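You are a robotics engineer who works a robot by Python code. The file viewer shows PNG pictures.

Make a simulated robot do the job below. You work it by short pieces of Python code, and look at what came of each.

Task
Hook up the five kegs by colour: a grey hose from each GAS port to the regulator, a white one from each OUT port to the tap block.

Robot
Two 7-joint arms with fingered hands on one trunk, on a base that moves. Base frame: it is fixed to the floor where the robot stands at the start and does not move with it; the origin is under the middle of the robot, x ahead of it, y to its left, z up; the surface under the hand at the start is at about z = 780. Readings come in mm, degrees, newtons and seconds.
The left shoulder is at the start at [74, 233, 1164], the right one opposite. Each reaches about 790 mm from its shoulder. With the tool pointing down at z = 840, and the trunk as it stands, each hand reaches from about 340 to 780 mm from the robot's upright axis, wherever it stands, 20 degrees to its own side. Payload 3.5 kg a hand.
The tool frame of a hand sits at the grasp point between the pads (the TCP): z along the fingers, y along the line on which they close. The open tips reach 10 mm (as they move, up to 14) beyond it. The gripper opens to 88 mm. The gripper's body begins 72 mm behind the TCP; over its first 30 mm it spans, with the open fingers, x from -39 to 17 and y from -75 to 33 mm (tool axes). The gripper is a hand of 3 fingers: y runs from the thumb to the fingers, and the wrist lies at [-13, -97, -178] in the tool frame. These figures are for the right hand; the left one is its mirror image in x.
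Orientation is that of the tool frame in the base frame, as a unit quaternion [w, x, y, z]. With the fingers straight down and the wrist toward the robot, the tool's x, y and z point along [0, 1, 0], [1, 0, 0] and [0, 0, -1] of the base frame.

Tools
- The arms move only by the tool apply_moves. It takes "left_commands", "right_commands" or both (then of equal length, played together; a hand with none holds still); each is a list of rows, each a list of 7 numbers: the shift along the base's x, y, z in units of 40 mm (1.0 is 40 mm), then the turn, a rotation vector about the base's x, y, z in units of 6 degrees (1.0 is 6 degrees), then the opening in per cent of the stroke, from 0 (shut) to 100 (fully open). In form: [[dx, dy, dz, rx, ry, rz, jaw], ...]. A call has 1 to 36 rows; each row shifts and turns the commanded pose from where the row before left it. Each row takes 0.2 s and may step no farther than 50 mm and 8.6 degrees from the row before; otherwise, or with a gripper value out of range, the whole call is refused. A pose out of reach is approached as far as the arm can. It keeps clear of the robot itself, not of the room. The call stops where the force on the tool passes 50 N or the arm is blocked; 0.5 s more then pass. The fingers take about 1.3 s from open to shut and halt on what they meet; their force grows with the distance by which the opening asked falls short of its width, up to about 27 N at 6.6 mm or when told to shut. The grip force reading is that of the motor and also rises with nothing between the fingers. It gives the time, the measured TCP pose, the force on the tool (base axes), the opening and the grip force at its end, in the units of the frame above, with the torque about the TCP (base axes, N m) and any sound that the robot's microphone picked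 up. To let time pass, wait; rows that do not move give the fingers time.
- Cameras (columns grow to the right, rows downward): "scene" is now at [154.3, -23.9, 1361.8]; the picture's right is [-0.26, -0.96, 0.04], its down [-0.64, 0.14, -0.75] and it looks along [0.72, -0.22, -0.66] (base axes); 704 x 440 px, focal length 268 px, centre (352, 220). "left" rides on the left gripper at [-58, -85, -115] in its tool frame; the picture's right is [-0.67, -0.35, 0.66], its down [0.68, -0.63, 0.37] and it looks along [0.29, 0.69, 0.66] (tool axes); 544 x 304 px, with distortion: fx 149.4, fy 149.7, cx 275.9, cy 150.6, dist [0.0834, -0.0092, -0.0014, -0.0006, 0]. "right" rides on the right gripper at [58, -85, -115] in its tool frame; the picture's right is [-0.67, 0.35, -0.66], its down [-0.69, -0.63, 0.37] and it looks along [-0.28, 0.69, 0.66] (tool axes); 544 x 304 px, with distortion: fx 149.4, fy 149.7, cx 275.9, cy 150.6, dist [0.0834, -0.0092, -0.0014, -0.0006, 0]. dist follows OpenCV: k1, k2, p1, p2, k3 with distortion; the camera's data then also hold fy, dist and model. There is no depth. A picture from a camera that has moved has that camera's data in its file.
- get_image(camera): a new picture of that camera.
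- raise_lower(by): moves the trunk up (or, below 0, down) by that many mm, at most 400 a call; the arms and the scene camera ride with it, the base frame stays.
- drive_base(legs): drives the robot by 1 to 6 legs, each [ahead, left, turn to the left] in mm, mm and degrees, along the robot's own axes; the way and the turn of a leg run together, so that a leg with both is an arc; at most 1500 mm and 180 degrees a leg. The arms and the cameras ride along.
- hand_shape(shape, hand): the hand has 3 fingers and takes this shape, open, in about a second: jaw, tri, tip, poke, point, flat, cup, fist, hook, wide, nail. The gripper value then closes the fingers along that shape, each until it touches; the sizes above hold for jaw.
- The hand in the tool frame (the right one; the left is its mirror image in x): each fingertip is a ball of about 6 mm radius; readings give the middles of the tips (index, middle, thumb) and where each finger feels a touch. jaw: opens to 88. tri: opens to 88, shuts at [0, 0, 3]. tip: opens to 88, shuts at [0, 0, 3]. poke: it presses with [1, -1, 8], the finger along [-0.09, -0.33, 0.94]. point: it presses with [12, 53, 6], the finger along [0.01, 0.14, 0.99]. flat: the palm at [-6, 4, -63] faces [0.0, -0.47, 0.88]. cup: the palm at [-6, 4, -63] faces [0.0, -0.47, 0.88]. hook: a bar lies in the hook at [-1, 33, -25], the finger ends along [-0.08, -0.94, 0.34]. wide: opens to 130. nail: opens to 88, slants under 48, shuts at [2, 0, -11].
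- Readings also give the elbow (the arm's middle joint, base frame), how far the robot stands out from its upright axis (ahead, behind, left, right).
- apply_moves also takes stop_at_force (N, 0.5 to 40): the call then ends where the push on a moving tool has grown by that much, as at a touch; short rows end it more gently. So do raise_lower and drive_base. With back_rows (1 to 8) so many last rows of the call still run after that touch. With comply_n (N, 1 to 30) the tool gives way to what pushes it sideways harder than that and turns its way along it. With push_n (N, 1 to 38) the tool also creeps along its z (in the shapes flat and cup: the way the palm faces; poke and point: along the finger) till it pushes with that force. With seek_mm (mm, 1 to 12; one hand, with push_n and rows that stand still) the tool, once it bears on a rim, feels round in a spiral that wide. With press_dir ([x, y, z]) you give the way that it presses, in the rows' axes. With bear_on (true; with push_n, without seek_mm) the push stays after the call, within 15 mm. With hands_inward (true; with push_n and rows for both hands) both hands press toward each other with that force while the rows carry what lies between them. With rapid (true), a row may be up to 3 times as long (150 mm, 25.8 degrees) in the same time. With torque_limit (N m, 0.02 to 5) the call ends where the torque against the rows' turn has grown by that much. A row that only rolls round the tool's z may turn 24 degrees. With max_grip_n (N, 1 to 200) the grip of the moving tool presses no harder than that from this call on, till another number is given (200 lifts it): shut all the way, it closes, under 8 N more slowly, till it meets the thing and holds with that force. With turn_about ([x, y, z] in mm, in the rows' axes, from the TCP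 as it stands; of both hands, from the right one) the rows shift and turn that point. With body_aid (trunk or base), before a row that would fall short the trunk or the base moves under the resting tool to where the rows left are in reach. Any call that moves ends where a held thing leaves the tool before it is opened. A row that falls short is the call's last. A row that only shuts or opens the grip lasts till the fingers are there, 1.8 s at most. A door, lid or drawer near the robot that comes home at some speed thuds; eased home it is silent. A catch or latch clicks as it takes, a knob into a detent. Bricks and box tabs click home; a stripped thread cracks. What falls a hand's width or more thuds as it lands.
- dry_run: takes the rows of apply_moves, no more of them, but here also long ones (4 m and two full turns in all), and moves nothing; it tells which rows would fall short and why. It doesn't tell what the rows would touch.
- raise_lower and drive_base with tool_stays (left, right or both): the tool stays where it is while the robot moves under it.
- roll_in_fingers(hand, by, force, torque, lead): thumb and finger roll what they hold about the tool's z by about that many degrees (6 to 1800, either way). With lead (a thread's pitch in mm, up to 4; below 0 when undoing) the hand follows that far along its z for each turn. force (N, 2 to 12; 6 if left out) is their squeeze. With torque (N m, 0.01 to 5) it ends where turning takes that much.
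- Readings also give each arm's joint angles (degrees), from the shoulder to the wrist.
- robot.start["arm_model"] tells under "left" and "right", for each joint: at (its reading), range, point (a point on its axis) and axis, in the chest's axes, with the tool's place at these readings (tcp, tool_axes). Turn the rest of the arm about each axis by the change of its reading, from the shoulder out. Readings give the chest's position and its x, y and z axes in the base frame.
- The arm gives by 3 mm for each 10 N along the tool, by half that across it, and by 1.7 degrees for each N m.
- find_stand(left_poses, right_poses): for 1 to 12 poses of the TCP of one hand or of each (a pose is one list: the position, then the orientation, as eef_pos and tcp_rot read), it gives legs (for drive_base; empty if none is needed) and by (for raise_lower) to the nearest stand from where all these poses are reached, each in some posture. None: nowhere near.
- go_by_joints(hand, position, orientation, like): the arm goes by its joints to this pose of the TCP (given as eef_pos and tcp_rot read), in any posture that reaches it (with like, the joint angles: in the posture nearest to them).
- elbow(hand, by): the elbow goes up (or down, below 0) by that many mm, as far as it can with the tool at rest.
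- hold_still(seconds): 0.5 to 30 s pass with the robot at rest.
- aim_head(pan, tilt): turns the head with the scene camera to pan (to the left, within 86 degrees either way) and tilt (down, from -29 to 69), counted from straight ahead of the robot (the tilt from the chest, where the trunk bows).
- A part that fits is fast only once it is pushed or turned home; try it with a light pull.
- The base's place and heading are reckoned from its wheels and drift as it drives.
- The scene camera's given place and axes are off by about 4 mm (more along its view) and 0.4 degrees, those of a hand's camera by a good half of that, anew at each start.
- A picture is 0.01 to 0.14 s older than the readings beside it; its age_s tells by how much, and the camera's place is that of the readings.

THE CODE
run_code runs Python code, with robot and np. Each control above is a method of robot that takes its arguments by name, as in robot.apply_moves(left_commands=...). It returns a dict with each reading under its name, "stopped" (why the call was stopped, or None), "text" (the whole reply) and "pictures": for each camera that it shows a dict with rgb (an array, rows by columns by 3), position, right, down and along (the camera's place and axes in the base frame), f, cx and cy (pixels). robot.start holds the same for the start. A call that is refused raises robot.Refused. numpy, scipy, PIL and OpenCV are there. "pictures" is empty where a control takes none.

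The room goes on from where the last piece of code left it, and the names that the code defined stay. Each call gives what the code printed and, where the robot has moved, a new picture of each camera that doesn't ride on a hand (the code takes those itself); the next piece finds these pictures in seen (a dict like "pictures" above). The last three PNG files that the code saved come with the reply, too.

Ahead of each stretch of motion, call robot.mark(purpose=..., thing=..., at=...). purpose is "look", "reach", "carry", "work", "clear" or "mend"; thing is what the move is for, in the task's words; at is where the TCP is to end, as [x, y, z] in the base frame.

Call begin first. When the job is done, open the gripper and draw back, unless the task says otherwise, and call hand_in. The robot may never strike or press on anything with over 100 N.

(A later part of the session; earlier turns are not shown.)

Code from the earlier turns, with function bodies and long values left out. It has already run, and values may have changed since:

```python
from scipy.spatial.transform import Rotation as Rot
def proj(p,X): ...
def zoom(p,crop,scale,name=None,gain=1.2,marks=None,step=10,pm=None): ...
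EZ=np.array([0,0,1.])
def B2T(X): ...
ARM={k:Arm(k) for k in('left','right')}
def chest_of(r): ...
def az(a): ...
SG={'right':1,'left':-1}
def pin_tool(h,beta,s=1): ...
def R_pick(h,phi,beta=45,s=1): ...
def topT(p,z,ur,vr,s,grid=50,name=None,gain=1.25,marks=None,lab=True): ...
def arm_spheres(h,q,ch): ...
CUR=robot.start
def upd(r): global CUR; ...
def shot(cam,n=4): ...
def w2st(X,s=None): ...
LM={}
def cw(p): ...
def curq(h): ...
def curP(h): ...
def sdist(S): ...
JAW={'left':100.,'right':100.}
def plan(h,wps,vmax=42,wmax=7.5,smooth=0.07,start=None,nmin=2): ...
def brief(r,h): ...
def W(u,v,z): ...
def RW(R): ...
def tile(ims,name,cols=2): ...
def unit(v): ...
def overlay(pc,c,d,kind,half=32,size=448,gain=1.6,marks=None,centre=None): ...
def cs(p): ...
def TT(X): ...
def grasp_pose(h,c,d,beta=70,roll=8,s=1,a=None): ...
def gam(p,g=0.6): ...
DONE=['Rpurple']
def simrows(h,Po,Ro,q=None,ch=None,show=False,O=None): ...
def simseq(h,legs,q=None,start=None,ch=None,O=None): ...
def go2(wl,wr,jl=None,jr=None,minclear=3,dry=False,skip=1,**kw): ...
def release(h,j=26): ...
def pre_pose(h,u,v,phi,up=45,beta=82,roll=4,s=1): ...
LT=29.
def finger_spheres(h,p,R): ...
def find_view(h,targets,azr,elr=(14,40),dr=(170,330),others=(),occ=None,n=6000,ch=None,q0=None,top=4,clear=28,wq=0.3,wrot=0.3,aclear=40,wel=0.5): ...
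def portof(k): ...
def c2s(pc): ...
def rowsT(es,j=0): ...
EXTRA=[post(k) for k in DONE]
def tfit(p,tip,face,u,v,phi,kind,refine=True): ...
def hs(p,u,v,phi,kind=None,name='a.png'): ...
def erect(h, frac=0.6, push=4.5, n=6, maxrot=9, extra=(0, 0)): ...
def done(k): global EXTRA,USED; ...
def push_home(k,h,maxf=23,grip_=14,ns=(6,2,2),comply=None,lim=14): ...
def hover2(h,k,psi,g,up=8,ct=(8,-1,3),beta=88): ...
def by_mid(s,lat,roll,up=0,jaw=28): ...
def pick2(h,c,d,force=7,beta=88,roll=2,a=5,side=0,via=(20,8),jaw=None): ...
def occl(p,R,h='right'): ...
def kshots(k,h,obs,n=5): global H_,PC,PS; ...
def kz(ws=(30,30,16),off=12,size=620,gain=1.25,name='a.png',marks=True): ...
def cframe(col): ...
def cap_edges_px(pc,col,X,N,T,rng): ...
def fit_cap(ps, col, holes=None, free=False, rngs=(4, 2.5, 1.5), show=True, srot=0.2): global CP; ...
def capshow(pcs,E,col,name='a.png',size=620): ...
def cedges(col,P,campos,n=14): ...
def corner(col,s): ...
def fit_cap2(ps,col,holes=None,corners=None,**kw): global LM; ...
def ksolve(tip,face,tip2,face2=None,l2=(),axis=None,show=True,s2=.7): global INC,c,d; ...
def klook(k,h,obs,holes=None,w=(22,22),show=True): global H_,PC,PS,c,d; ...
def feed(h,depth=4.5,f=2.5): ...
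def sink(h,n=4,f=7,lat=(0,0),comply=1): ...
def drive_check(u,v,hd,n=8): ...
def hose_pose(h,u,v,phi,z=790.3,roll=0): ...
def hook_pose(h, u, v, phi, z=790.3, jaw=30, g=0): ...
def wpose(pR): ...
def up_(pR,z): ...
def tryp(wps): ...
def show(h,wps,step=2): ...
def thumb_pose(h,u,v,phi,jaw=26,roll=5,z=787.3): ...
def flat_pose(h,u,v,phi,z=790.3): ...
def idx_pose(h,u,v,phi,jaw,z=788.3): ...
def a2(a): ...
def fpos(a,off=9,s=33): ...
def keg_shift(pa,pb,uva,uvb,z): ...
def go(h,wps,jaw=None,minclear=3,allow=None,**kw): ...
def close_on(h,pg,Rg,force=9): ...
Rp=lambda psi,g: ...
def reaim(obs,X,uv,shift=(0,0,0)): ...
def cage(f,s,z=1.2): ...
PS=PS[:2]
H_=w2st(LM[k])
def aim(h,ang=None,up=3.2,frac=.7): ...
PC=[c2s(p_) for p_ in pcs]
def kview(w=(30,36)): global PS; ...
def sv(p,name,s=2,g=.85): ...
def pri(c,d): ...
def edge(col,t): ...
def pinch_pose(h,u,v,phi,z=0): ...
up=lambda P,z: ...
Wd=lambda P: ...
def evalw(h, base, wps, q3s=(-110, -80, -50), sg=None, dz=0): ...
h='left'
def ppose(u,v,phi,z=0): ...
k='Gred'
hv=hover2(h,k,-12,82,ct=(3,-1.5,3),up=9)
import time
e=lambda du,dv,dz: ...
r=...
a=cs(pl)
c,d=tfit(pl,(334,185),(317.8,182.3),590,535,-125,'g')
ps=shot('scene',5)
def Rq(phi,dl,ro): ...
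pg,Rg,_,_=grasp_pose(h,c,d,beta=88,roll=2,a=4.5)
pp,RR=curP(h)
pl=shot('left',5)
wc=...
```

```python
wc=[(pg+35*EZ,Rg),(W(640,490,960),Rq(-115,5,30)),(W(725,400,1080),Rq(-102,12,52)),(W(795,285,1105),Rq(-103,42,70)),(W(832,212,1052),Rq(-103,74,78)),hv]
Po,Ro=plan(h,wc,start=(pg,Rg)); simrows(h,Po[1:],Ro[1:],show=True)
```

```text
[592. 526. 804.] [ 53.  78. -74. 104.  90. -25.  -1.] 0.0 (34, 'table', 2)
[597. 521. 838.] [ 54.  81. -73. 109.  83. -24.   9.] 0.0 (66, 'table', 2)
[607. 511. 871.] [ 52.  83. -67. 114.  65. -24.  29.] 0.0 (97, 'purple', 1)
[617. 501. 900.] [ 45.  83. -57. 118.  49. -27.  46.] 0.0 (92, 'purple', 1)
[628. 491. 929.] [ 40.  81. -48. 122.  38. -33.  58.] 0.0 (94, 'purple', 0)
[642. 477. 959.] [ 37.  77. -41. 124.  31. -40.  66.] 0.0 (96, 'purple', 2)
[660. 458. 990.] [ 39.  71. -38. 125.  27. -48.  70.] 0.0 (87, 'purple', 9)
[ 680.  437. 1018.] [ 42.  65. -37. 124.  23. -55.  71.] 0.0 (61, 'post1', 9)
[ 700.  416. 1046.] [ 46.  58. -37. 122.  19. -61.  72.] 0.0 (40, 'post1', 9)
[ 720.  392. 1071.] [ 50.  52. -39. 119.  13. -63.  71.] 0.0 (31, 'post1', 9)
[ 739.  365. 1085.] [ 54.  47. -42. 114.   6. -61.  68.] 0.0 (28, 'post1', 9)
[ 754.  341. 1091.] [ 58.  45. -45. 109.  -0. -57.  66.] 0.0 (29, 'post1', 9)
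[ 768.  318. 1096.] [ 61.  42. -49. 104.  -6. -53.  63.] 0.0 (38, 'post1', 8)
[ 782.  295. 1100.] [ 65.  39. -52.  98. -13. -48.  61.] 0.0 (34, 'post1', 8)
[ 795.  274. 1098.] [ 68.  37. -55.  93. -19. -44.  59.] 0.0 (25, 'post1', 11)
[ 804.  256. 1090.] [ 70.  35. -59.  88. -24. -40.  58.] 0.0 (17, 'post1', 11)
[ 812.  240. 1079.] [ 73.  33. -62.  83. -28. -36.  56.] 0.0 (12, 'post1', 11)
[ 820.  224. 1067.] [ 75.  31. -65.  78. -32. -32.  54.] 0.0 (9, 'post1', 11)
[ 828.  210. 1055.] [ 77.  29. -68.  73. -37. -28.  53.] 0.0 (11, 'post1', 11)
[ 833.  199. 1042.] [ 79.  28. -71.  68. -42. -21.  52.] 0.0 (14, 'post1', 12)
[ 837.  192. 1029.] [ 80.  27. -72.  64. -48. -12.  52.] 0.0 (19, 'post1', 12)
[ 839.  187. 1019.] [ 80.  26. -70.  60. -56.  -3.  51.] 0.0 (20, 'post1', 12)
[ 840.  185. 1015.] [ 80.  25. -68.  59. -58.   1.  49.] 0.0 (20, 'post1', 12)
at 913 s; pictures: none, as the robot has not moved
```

```python
hv=hover2(h,k,-14,80,ct=(3,-1.5,3),up=9)
wc=[(pg+35*EZ,Rg),(W(640,490,960),Rq(-115,5,30)),(W(725,400,1080),Rq(-102,12,52)),(W(797,285,1110),Rq(-104,42,68)),(W(833,213,1060),Rq(-105,74,75)),hv]
simseq(h,[('carry',wc)],start=(pg,Rg))
go(h,[(pg+7*EZ,Rg)],vmax=10,check=False); close_on(h,pg,Rg,force=9)
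F_=np.array(CUR['left_fingertips']); print(CUR.get('left_touch'))
assert F_[0,1]-F_[2,1]>21 and F_[1,1]-F_[2,1]>20.5
robot.mark(purpose='carry',thing='grey hose plug to the GAS port of the red keg',at=[float(x) for x in hv[0]])
r=go(h,wc,vmax=26,max_grip_n=13)
print(CUR['left_fingertips'],CUR.get('left_touch'))
kshots(k,h,'right',3); kz(ws=(40,50,24))
```

```text
carry 23 {'qend': array([ 79.,  24., -66.,  57., -55.,   7.,  42.]), 'err': 0.0, 'marg': 19, 'clear': (18, 'post1', 11)}
t 914.2 stop=None | T [593.7 538.  797.4] F [ 0.1 -0.6 -0.3] w 23.5 gf 0.1 q [ 53  77 -74 103  92 -26  -2] || left joints allow a turn about the tool's z of: [0.0, 0.0]
t 915.8 stop=stopped in row 6 (left hand): the force on the tool changed by as much as was asked; the commanded pose now lies on the row's line, as far along as the tool got | T [592.5 535.8 790.4] F [-0.1 -0.3  0.6] w 23.5 gf 0.0 q [ 52  77 -74 103  90 -25  -2] || left joints allow a turn about the tool's z of: [0.0, 0.0] ; stopped in row 6 (left hand): the force on the tool changed by as much as was asked; the commanded pose now lies on the row's line, as far along as the tool got
off [-0.21 -0.73 -0.07]
t 917.4 stop=None | T [593.2 537.  790.1] F [-0.1  0.2  1.3] w 8.9 gf 8.6 q [ 52  77 -74 103  90 -24  -2] || left_mean force: [-0.74, 0.58, 2.03] ; left_touch: [[-6.2, 4.9, 3.6], [7.9, 5.2, 3.0], [0.1, -9.5, 4.2]] ; right_mean force: [0.18, -0.21, -0.22] ; left joints allow a turn about the tool's z of: [0.0, 0.0]
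off [ 0.52  0.49 -0.37] [[-6.2, 9.0, 4.0], [8.9, 9.7, 3.2], [-0.1, -13.4, 1.8]]
[[-6.2, 4.9, 3.6], [7.9, 5.2, 3.0], [0.1, -9.5, 4.2]]
t 924.1 stop=None | T [ 840.   193.6 1015.6] F [-0.  -0.8  0.1] w 7.1 gf 13.3 q [ 81  26 -69  59 -50   4  42] || left_touch: [[-5.2, 4.3, 4.2], [7.0, 4.8, 2.8], [-0.3, -8.9, 3.4]] ; left joints allow a turn about the tool's z of: [100.0, -60.0]
[[-4.8, 9.2, 3.8], [8.6, 7.8, 3.0], [-0.2, -13.7, 2.6]] [[-5.2, 4.3, 4.2], [7.0, 4.8, 2.8], [-0.3, -8.9, 3.4]]
left hole [319.6 154. ]
right hole [36.1 84.1]
scene hole [378.  146.8]
at 926 s; pictures: scene, a.png
```

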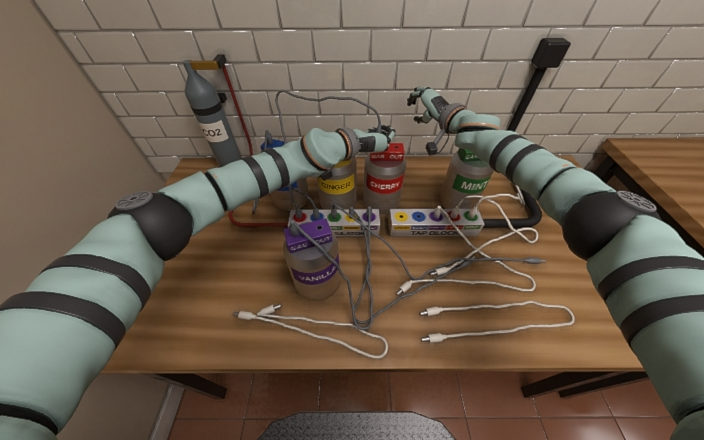

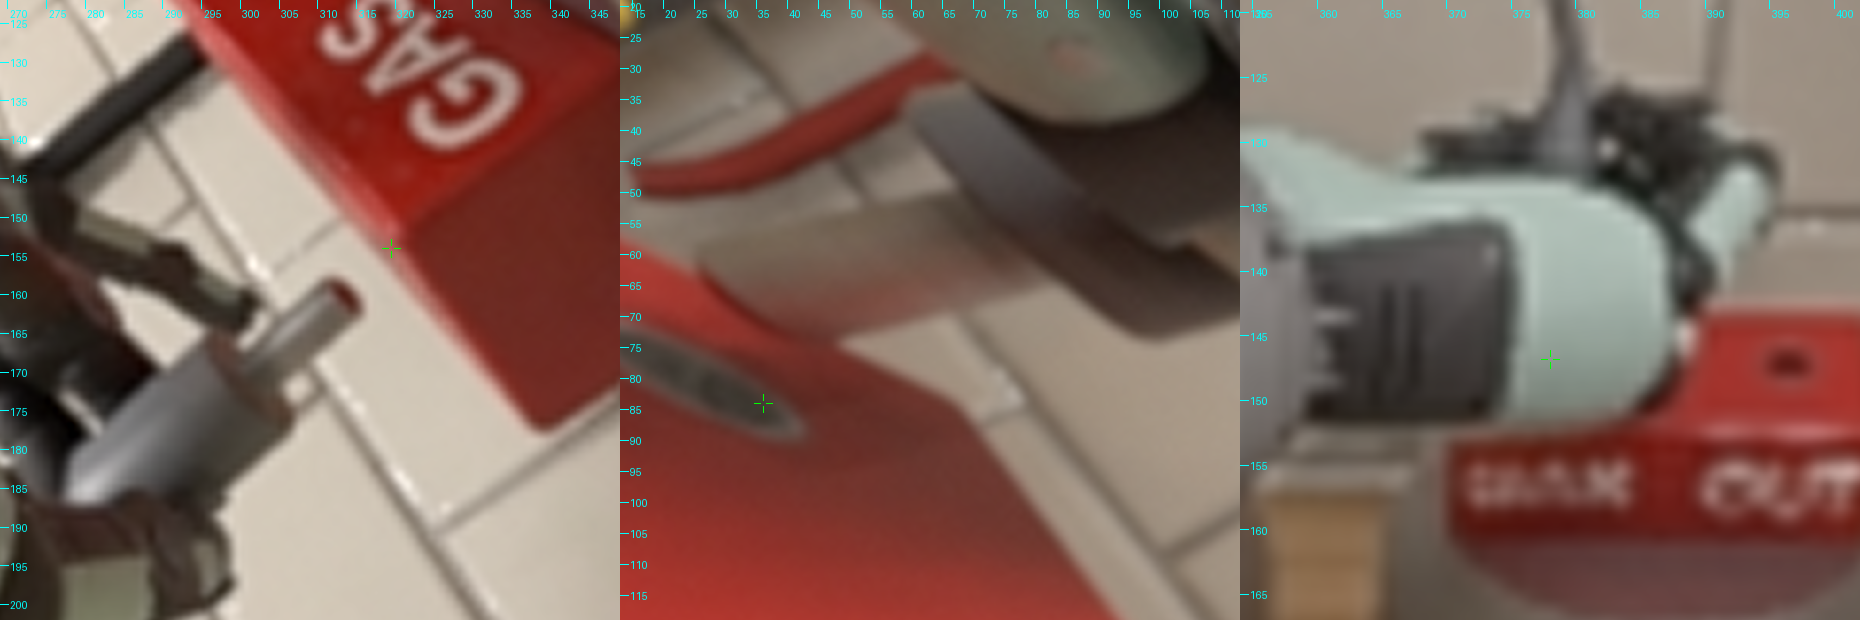

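```python
PS=PS[:2]
tile([zoom(gam(PC[0],.8),(260,90,380,210),7,step=5,gain=1.25,marks=np.array([w2st(corner('red',s)) for s in ((-1,1),(-1,-1),(1,1))])),zoom(gam(PC[1],.8),(0,20,130,190),7,step=5,gain=1.25,marks=np.array([H_,w2st(LM['Ored'])]+[w2st(corner('red',s)) for s in ((-1,1),(1,-1),(1,1))]))],'a.png',2)
```

```text
at 926 s; pictures: a.png
```

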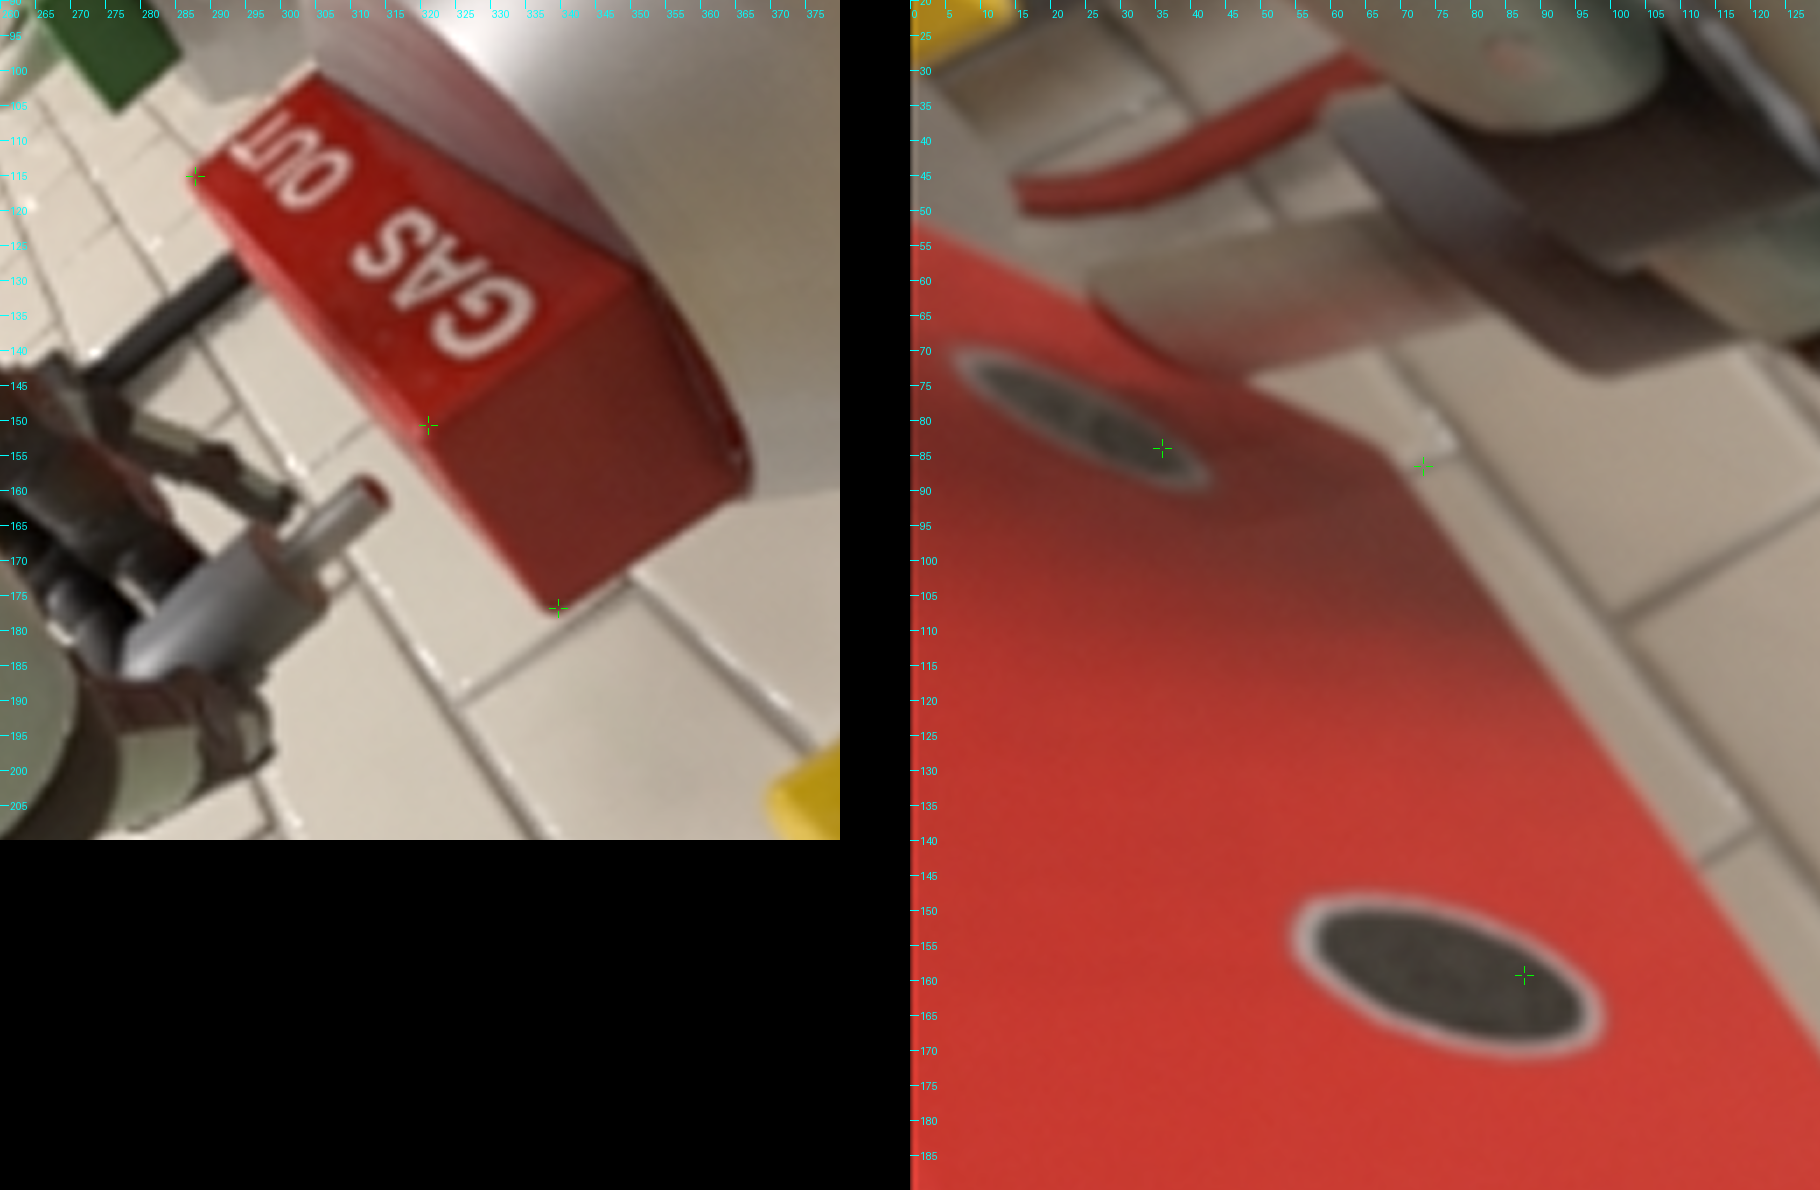

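```python
pcs,E=fit_cap2(PS,'red',holes={1:{'Gred':(25,80),'Ored':(76.3,159.2)}},corners={0:{'FL':(320.5,152.3),'BL':(338.6,178),'FR':(286.6,114.6)},1:{'BL':(67,83.5)}})
PC=[c2s(p) for p in pcs]; H_=w2st(LM[k]); pp,RR=curP(h); c=pp+RR@np.array([-3,-1.5,3]); d=RR@pin_tool(h,88)
ksolve((312.8,160.5),(301.3,170.8),(36,66.5),face2=(78,55.5),s2=1.2)
```

```text
left 16 shift [ 0.7 -2.7 -1.2] [-0.07  0.2   0.51]
right 24 shift [ 5.5  1.  -0.5] [0.17 0.31 0.62]
[40.97 19.22 30.   -1.07 -0.16]
res [ 1.6 -1.2 -1.7  0.9 -0.5  0.2  1.7 -1. ] tip sd [0.3 0.4 0.2]
beta 90 dir [-0.17  0.06 -0.98] tip-hole [-0.6  2.1  6.4]
at 926 s; pictures: a.png
```

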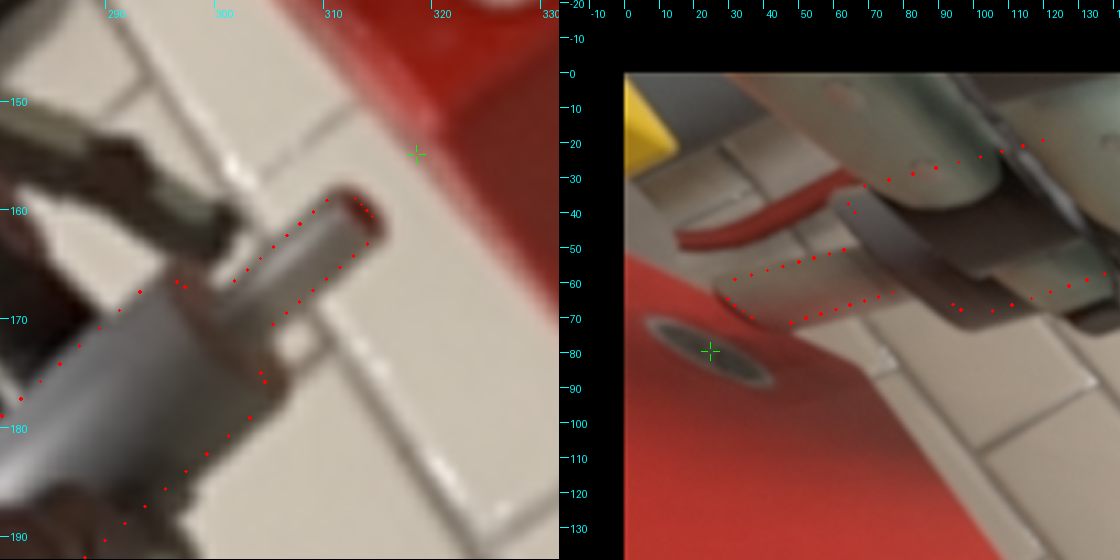

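```python
aim(h,4,up=3.2); kshots(k,h,'right',3); PS=PS[:2]
def kz2(w0=22,w1=50):
    ims=[]
    for p,w in zip(PC[:2],(w0,w1)):
        u,v=proj(p,H_+8*EZ)[0].round(); u=max(u,w) ; ims.append(zoom(gam(p,.8),(u-w,v-w,u+w,v+w),900/2/w,step=5,gain=1.25))
    tile(ims,'a.png',2)
kz2(34,52)
```

```text
t 930.8 stop=None | T [ 839.5  193.3 1012.1] F [0.7 0.8 0.2] w 6.3 gf 12.9 q [ 74  23 -59  59 -54   6  32] || left_touch: [[-3.6, 6.1, 4.5], [9.3, 5.1, 2.8], [1.1, -9.2, 3.6]] ; left joints allow a turn about the tool's z of: [80.0, -60.0]
at 933 s; pictures: scene, a.png
```

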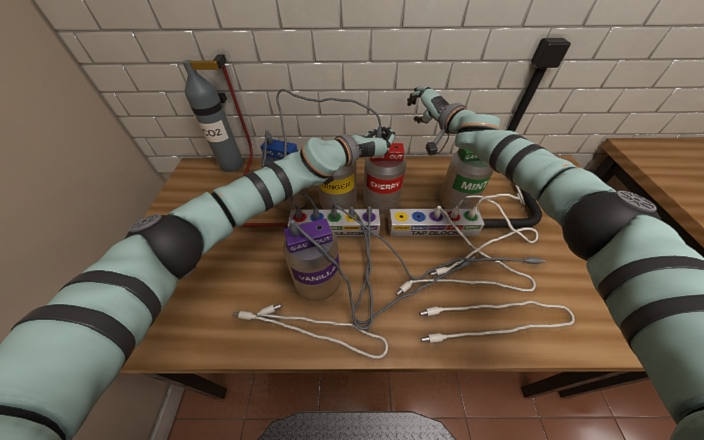

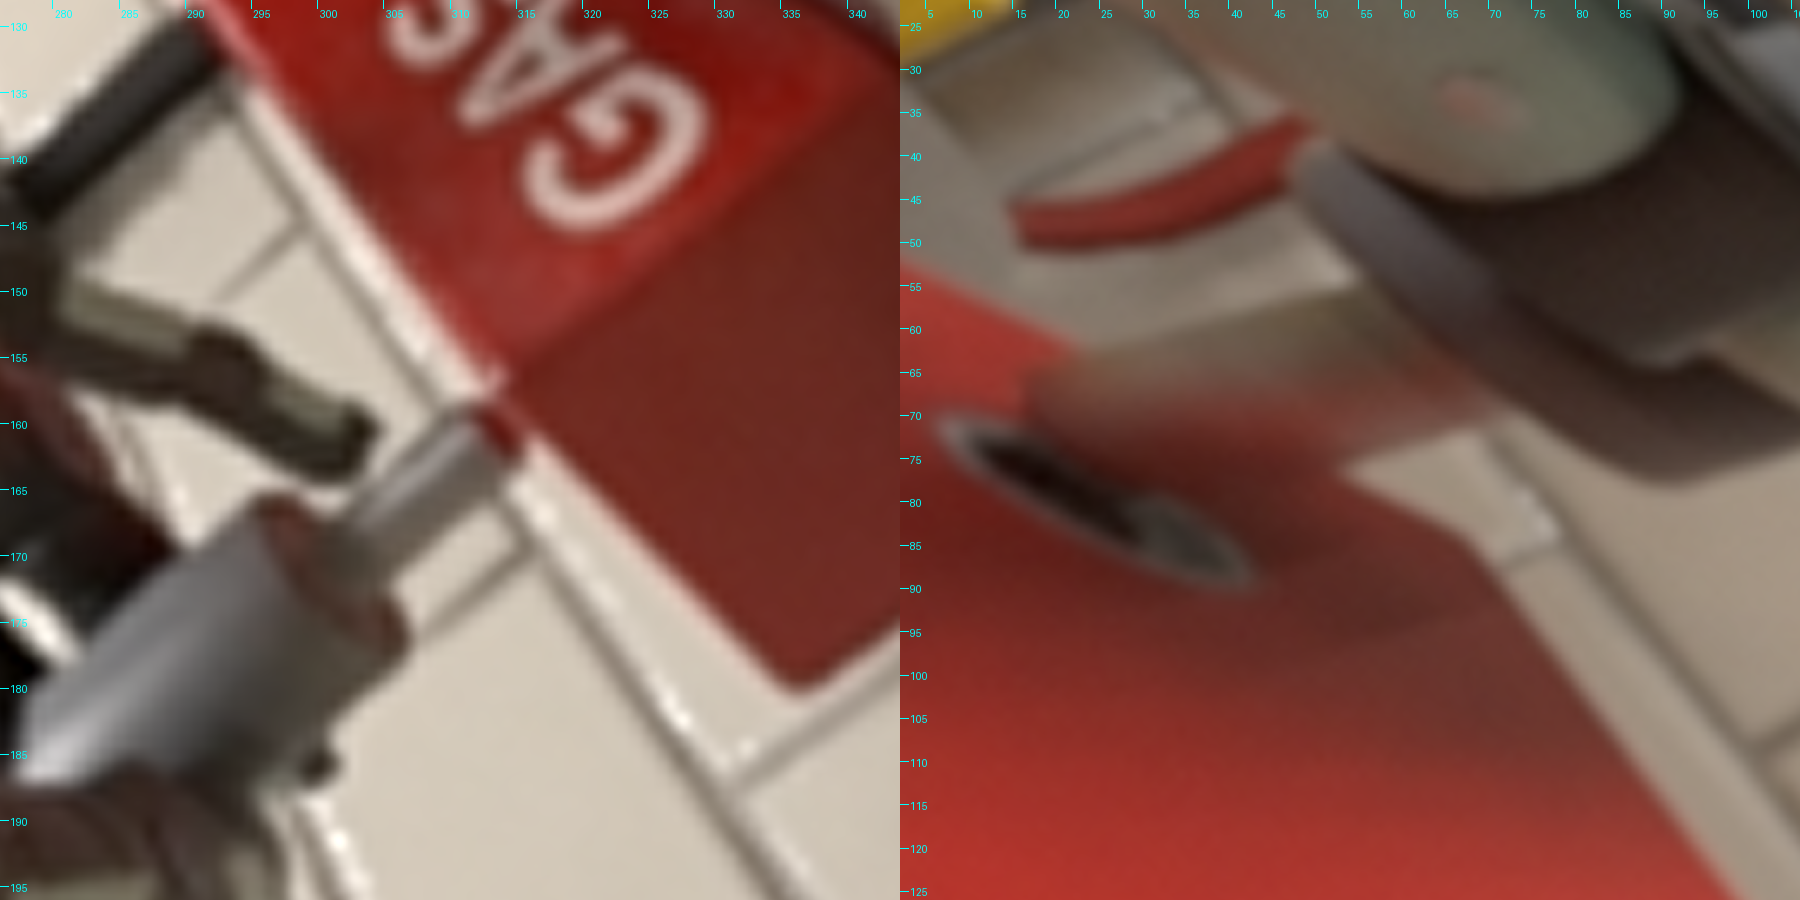

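```python
pcs,E=fit_cap2(PS,'red',holes={1:{'Gred':(24.8,80),'Ored':(76.3,159.2)}},corners={0:{'FL':(313.3,157),'BL':(336.3,180.6)},1:{'BL':(67,84)}})
PC=[c2s(p) for p in pcs]; H_=w2st(LM[k])
ksolve((312.8,161.3),(301,171.3),(26.5,72.3),face2=(67,59),s2=1.2,show=False)
e_=B2T(c+LT*d-H_)
if np.hypot(*e_[:2])<3:
    robot.mark(purpose='work',thing='put the grey plug into the GAS port of the red keg',at=[float(x) for x in portof(k)+25*EZ])
    feed(h)
kview((30,45))
```

```text
left 16 shift [ 0.9 -0.5 -2.3] [-0.01 -0.06  0.15]
right 24 shift [ 6.1  1.1 -1.1] [0.36 0.2  0.79]
[40.97 19.22 30.   -1.07 -0.16]
res [ 1.9 -1.4 -1.7  0.6 -0.3 -0.2  1.8 -1.3] tip sd [0.2 0.4 0.2]
beta 91 dir [-0.1   0.09 -0.99] tip-hole [-0.3  2.4  2.4]
stopped [-0.7 -3.9 -6. ] depth by kinematics 3.6 [0.5 0.2 2.2] [[-4.1, 8.5, 4.0], [9.1, 8.6, 2.9], [1.6, -12.5, 3.3]] []
at 935 s; pictures: scene, a.png
```

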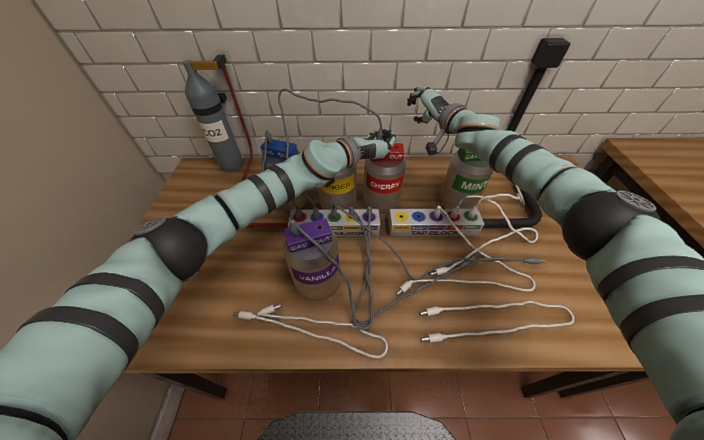

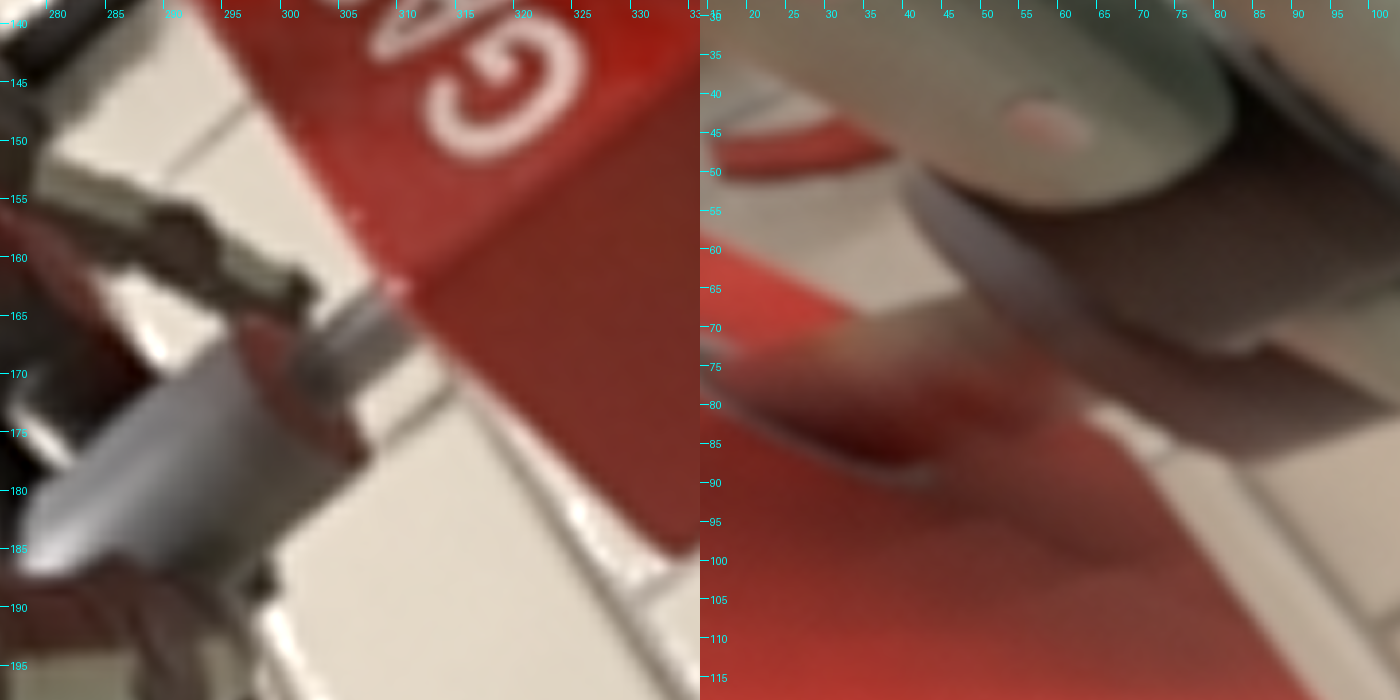

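```python
erect(h,frac=.25,push=4,extra=(0,-.3)); dz=sink(h); kview((30,45))
```

```text
None asked [-3.2  2.5  0.2] got [-4.   3.9  0.4] [ 0.3 -1.   2.3] [[-4.2, 9.3, 3.8], [9.1, 8.6, 2.9], [1.6, -12.5, 3.3]] []
free [ 0.6  0.1 -4.8] [ 1.6 -1.5  5.2] [[-6.0, 7.7, 3.7], [9.1, 8.6, 2.9], [1.6, -12.5, 3.3]] []
at 937 s; pictures: scene, a.png
```

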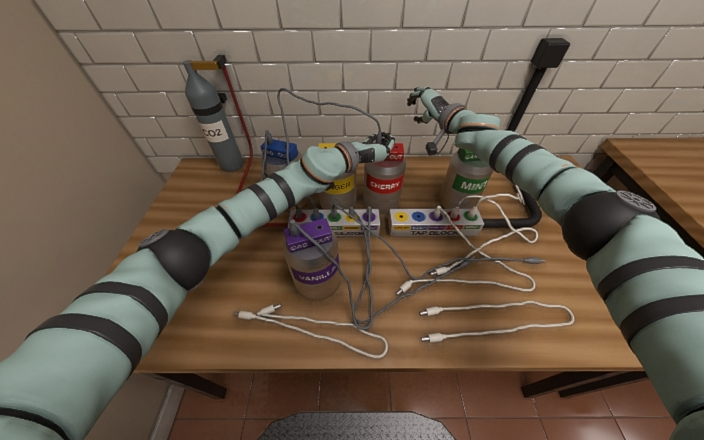

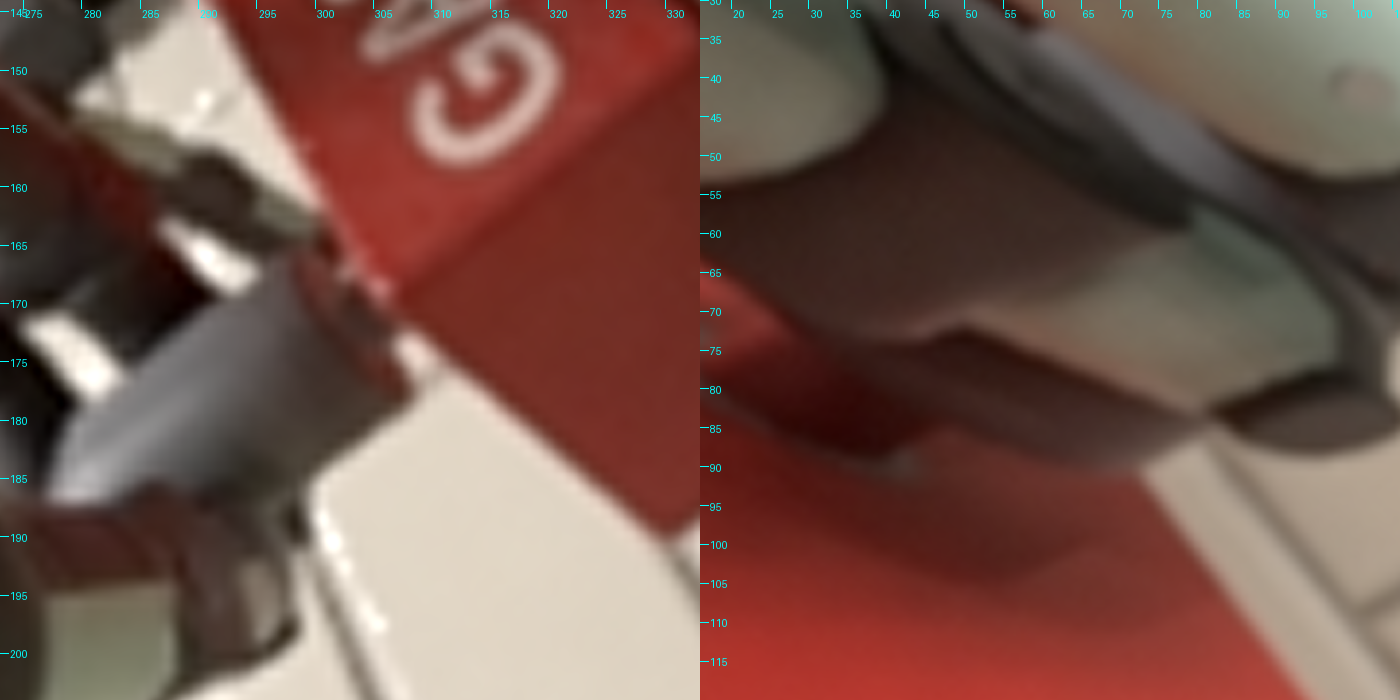

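```python
S,Ps=arm_spheres(h,curq(h),chest_of(CUR)); print(sdist(S),curq(h).round(0),TT(Ps[3]),TT(Ps[5]),EXTRA[1])
S2=S.copy(); S2[:,2]-=10; print(sdist(S2[6:]))
```

```text
(-7, 'post1', 12) [ 70.  21. -53.  59. -56.   8.  26.] [ 464.7  515.6 1043.3] [ 684.2  330.7 1029.1] (np.float64(567.6478646162676), np.float64(367.9378307660484), 8, np.float64(1011.1065920415986))
(-11, 'post1', 6)
at 937 s; pictures: none, as the robot has not moved
```

```python
p0=curP(h)[0]; r=upd(robot.elbow(hand='left',by=60)); brief(r,h); print(B2T(curP(h)[0]-p0).round(1),sdist(arm_spheres(h,curq(h),chest_of(CUR))[0][7:]))
ok=push_home(k,h,maxf=27,comply=1.5,lim=10); print(ok); kview((30,45))
```

```text
t 939.2 stop=None | T [ 835.1  191.8 1001.3] F [-0.3  0.6  4.8] w 5.6 gf 11.0 q [ 80  26 -75  59  65  11 -76] || left_touch: [[-5.3, 6.5, 4.2], [8.4, 4.2, 3.7], [0.5, -9.4, 2.4]]
[-0.4 -1.6 -0.4] (9, 'post1', 5)
False F [ 0.26 -0.12 14.2 ] moved [-0.31  0.84 -4.9 ] [] [[-4.6, 7.5, 3.3], [9.1, 8.6, 2.9], [3.6, -13.1, 2.3]]
False F [-0.87  0.64 11.9 ] moved [  0.34   0.23 -10.4 ] ['heard: snap'] [[-4.6, 7.5, 3.3], [9.1, 8.6, 2.9], [3.6, -13.1, 2.3]]
True
at 942 s; pictures: scene, a.png
```

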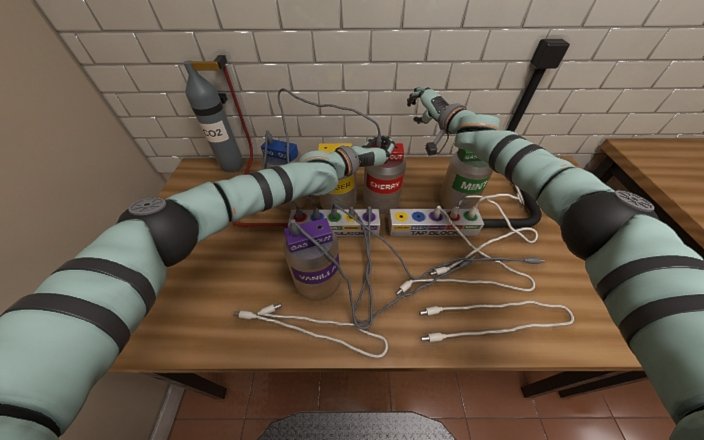

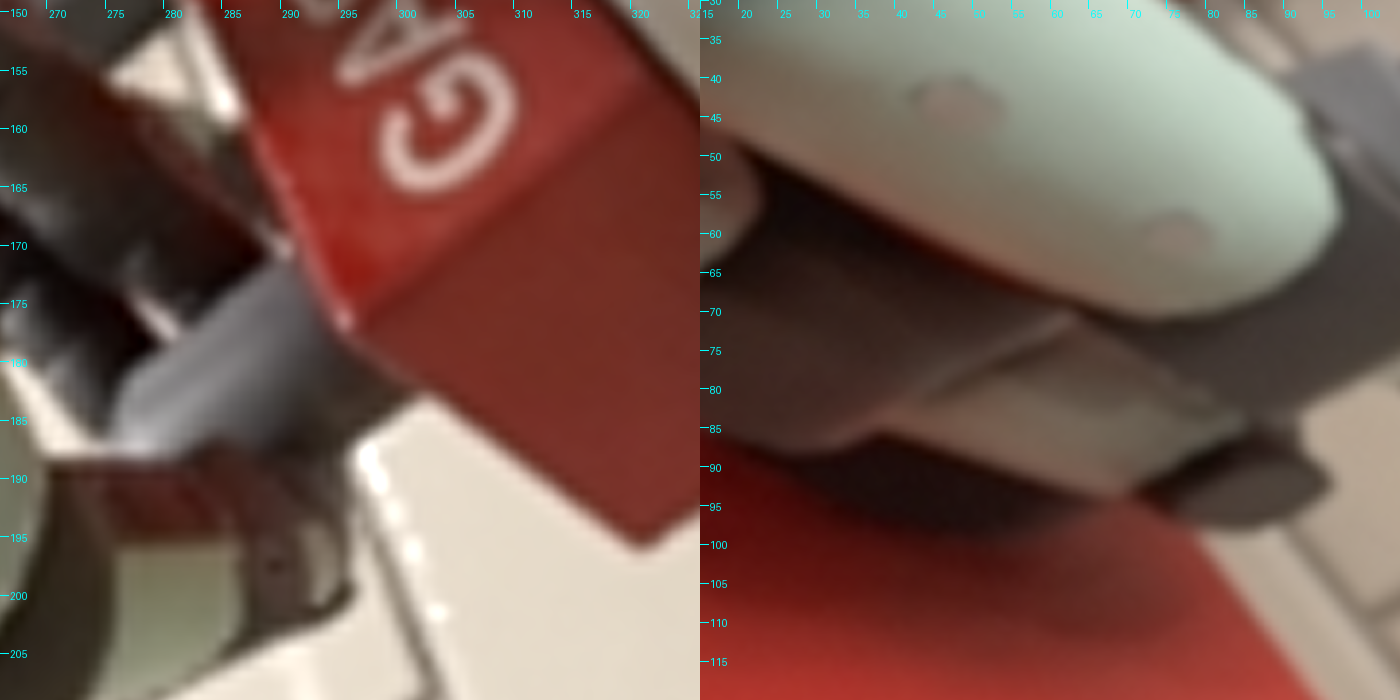

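```python
print(DONE)
ps=shot('scene',6); topT(cw(ps),786,(370,780),(-300,560),2.1,50,'b.png')
def hose_sph(pts,r=6,step=20):
    P=np.array([W(*p) for p in pts]); out=[]
    for a_,b_ in zip(P[:-1],P[1:]):
        n=max(1,int(np.linalg.norm(b_-a_)/step)); out+=[np.r_[a_+(b_-a_)*t,r] for t in np.arange(n)/n]
    return np.array(out)
HOSES=lambda:np.vstack([hose_sph([(733,311,868),(600,130,790)]),hose_sph([(733,265,868),(470,240,784)]),hose_sph([(733,219,868),(455,240,840),(568,368,1011)]),hose_sph([(841,196,1012),(841,205,1080),(850,330,1110),(840,480,1120),(790,450,960),(733,403,868)])])
hL=h; h='right'; k='Tblue'; KIND='w'; Hb=portof('Tblue'); Hy=portof('Tyellow')
hvb=hover2(h,'Tblue',7,80,ct=(3,-1.5,3),up=9); hvy=hover2(h,'Tyellow',5,80,ct=(3,-1.5,3),up=9)
ch=chest_of(CUR); C_,CR_=ch; Ss=[]
for p_,R_ in (hvb,hvy):
    q,e=ARM[h].ik(CR_.T@(p_-C_),CR_.T@R_,np.array([45,50,-50,88,-24,5,-5.]),30,margin=5); S,_=arm_spheres(h,q,ch); print(TT(p_),q.round(0),e,sdist(S)); Ss.append(np.vstack([S,finger_spheres(h,p_,R_)]))
Ob=occl(*hvb,h); Oy=occl(*hvy,h)
vs=find_view('left',[Hb+2*EZ,Hb+12*EZ,Hy+2*EZ,Hy+12*EZ],(40,125),elr=(12,32),dr=(130,300),others=Ss+[HOSES()],occ=[Ob,Ob,Oy,Oy],aclear=25,top=8,n=14000,clear=22)
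```

```text
['Rpurple', 'Gpurple', 'Tred', 'Tpurple', 'Tgreen', 'Rgreen', 'Ryellow', 'Ogreen', 'Rblue', 'Rred', 'Gblue', 'Gred']
[735.4  85.7 870.7] [ 37.  47. -44.  86. -27.  11. -10.] 0.0 (11, 'post3', 2)
[735.3 131.9 870.7] [ 39.  43. -47.  88. -25.   1.  -7.] 0.0 (31, 'table', 9)
55 found
tcp [655. 179. 988.] cam [713. 313. 943.] az 96 el 27 L 233 rot 61 sc 1.87 [  94.   28. -113.   57.    8.   83.  -66.] [489. 110.]
tcp [ 784.  242. 1006.] cam [681. 340. 951.] az 103 el 26 L 265 rot 29 sc 1.25 [ 80.  40. -84.  75.  66.  26. -52.] [448.  21.]
tcp [662. 191. 982.] cam [730. 324. 948.] az 91 el 27 L 244 rot 68 sc 1.71 [  96.   20. -120.   38.   -2.  106.  -58.] [482. 166.]
tcp [640. 190. 945.] cam [731. 312. 962.] az 91 el 32 L 240 rot 83 sc 1.91 [  99.    8. -135.   23.  -15.  121.  -52.] [447. 255.]
tcp [688. 154. 981.] cam [709. 300. 939.] az 97 el 28 L 220 rot 58 sc 1.51 [  95.   16. -122.   36.   16.   93.  -33.] [469. 182.]
tcp [649. 192. 954.] cam [705. 333. 938.] az 97 el 24 L 249 rot 71 sc 1.55 [  98.   17. -128.   38.    1.  106.  -39.] [432. 250.]
tcp [ 798.  227. 1021.] cam [714. 344. 968.] az 95 el 29 L 272 rot 38 sc 1.28 [  94.   33. -109.   56.   50.   52.  -24.] [487.  43.]
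tcp [654. 204. 963.] cam [713. 344. 943.] az 95 el 24 L 260 rot 69 sc 1.42 [  98.   21. -126.   42.   -0.  104.  -45.] [440. 223.]
at 942 s; pictures: b.png
```

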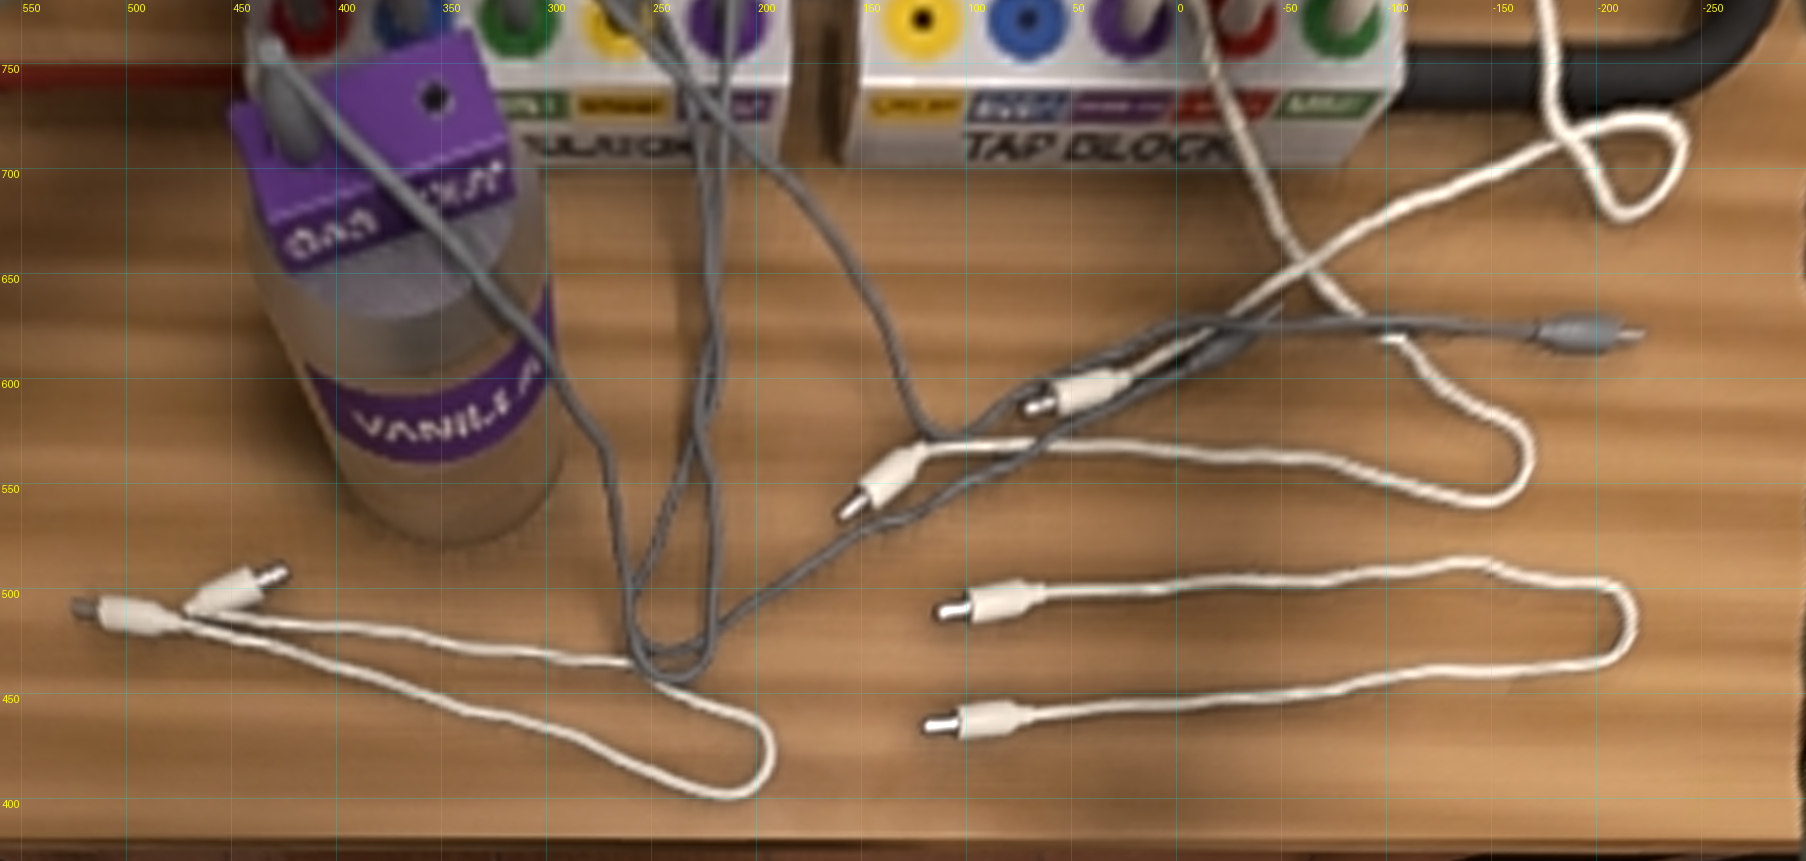

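```python
ob=(vs[6][1],vs[6][2]); pl_,Rl_=curP('left'); pr_,Rr_=curP('right')
pre=pre_pose('right',494,82,98,up=32,beta=88,roll=2)
def slerp(Ra,Rb,t): return Rot.from_rotvec(Rot.from_matrix(Rb@Ra.T).as_rotvec()*t).as_matrix()@Ra
print('turn',np.degrees(Rot.from_matrix(pre[1]@Rr_.T).magnitude()))
wr=[(W(830,50,1075),slerp(Rr_,pre[1],.12)),(W(660,50,1010),slerp(Rr_,pre[1],.5)),(W(530,78,880),slerp(Rr_,pre[1],.92)),pre]
bz=Rl_[:,2].copy(); bz[2]=-.3; bz=unit(bz)
wl=[(pl_+7*EZ-bz*30,Rl_),ob]
simseq('right',[('to',wr)]); simseq('left',[('out',wl)],start=(pl_+7*EZ,Rl_))
go2(wl,wr,dry=True,vmax=32,skip=4)
```

```text
turn 51.40508400168075
to 15 {'qend': array([ 50.,  67., -76., 137.,  38., -82., 111.]), 'err': 0.0, 'marg': 6, 'clear': (53, 'table', 2)}
out 8 {'qend': array([  94.,   33., -108.,   56.,   49.,   52.,  -24.]), 'err': 0.0, 'marg': 39, 'clear': (7, 'post1', 12)}
19 rows (10, 'post1', 11, 'left', 4) 0 [  93.   33. -107.   56.   48.   51.  -23.] [ 50.  67. -77. 137.  38. -82. 112.]
at 942 s; pictures: scene
```

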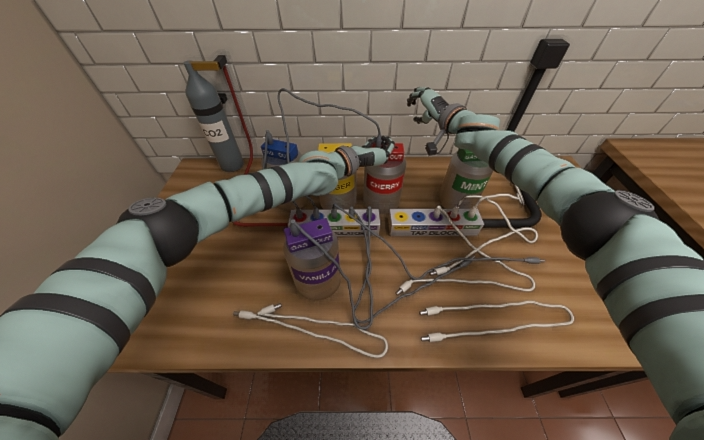

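```python
robot.mark(purpose='clear',thing='grey plug in the GAS port of the red keg',at=[float(x) for x in ob[0]])
release('left',27)
pl_,Rl_=curP('left'); wl=[(pl_+3*EZ-bz*28,Rl_),ob]
robot.mark(purpose='reach',thing='white hose plug for the blue port of the tap block',at=[float(x) for x in pre[0]-32*EZ])
r=go2(wl,wr,jr=26,vmax=32,skip=4)
pr=shot('right',5); hs(pr,494,82,98); sv(shot('left',3),'b.png',2)
```

```text
19 rows (12, 'post1', 12, 'left', 4) 0 [  94.   34. -106.   59.   49.   50.  -24.] [ 50.  68. -76. 138.  38. -83. 112.] 
t 948.0 stop=None | T [ 796.4  227.6 1020.1] F [ 0.   0.2 -0.8] w 23.2 gf 0.1 q [  93   35 -104   60   48   48  -25] || left joints allow a turn about the tool's z of: [140.0, -320.0] ; right joints allow a turn about the tool's z of: [40.0, -60.0]
t 948.0 stop=None | T [493.8  81.1 822.6] F [1.1 0.4 0.1] w 24.3 gf 0.1 q [ 49  68 -76 138  38 -83 112] || left joints allow a turn about the tool's z of: [140.0, -320.0] ; right joints allow a turn about the tool's z of: [40.0, -60.0]
at 948 s; pictures: scene, a.png, b.png
```

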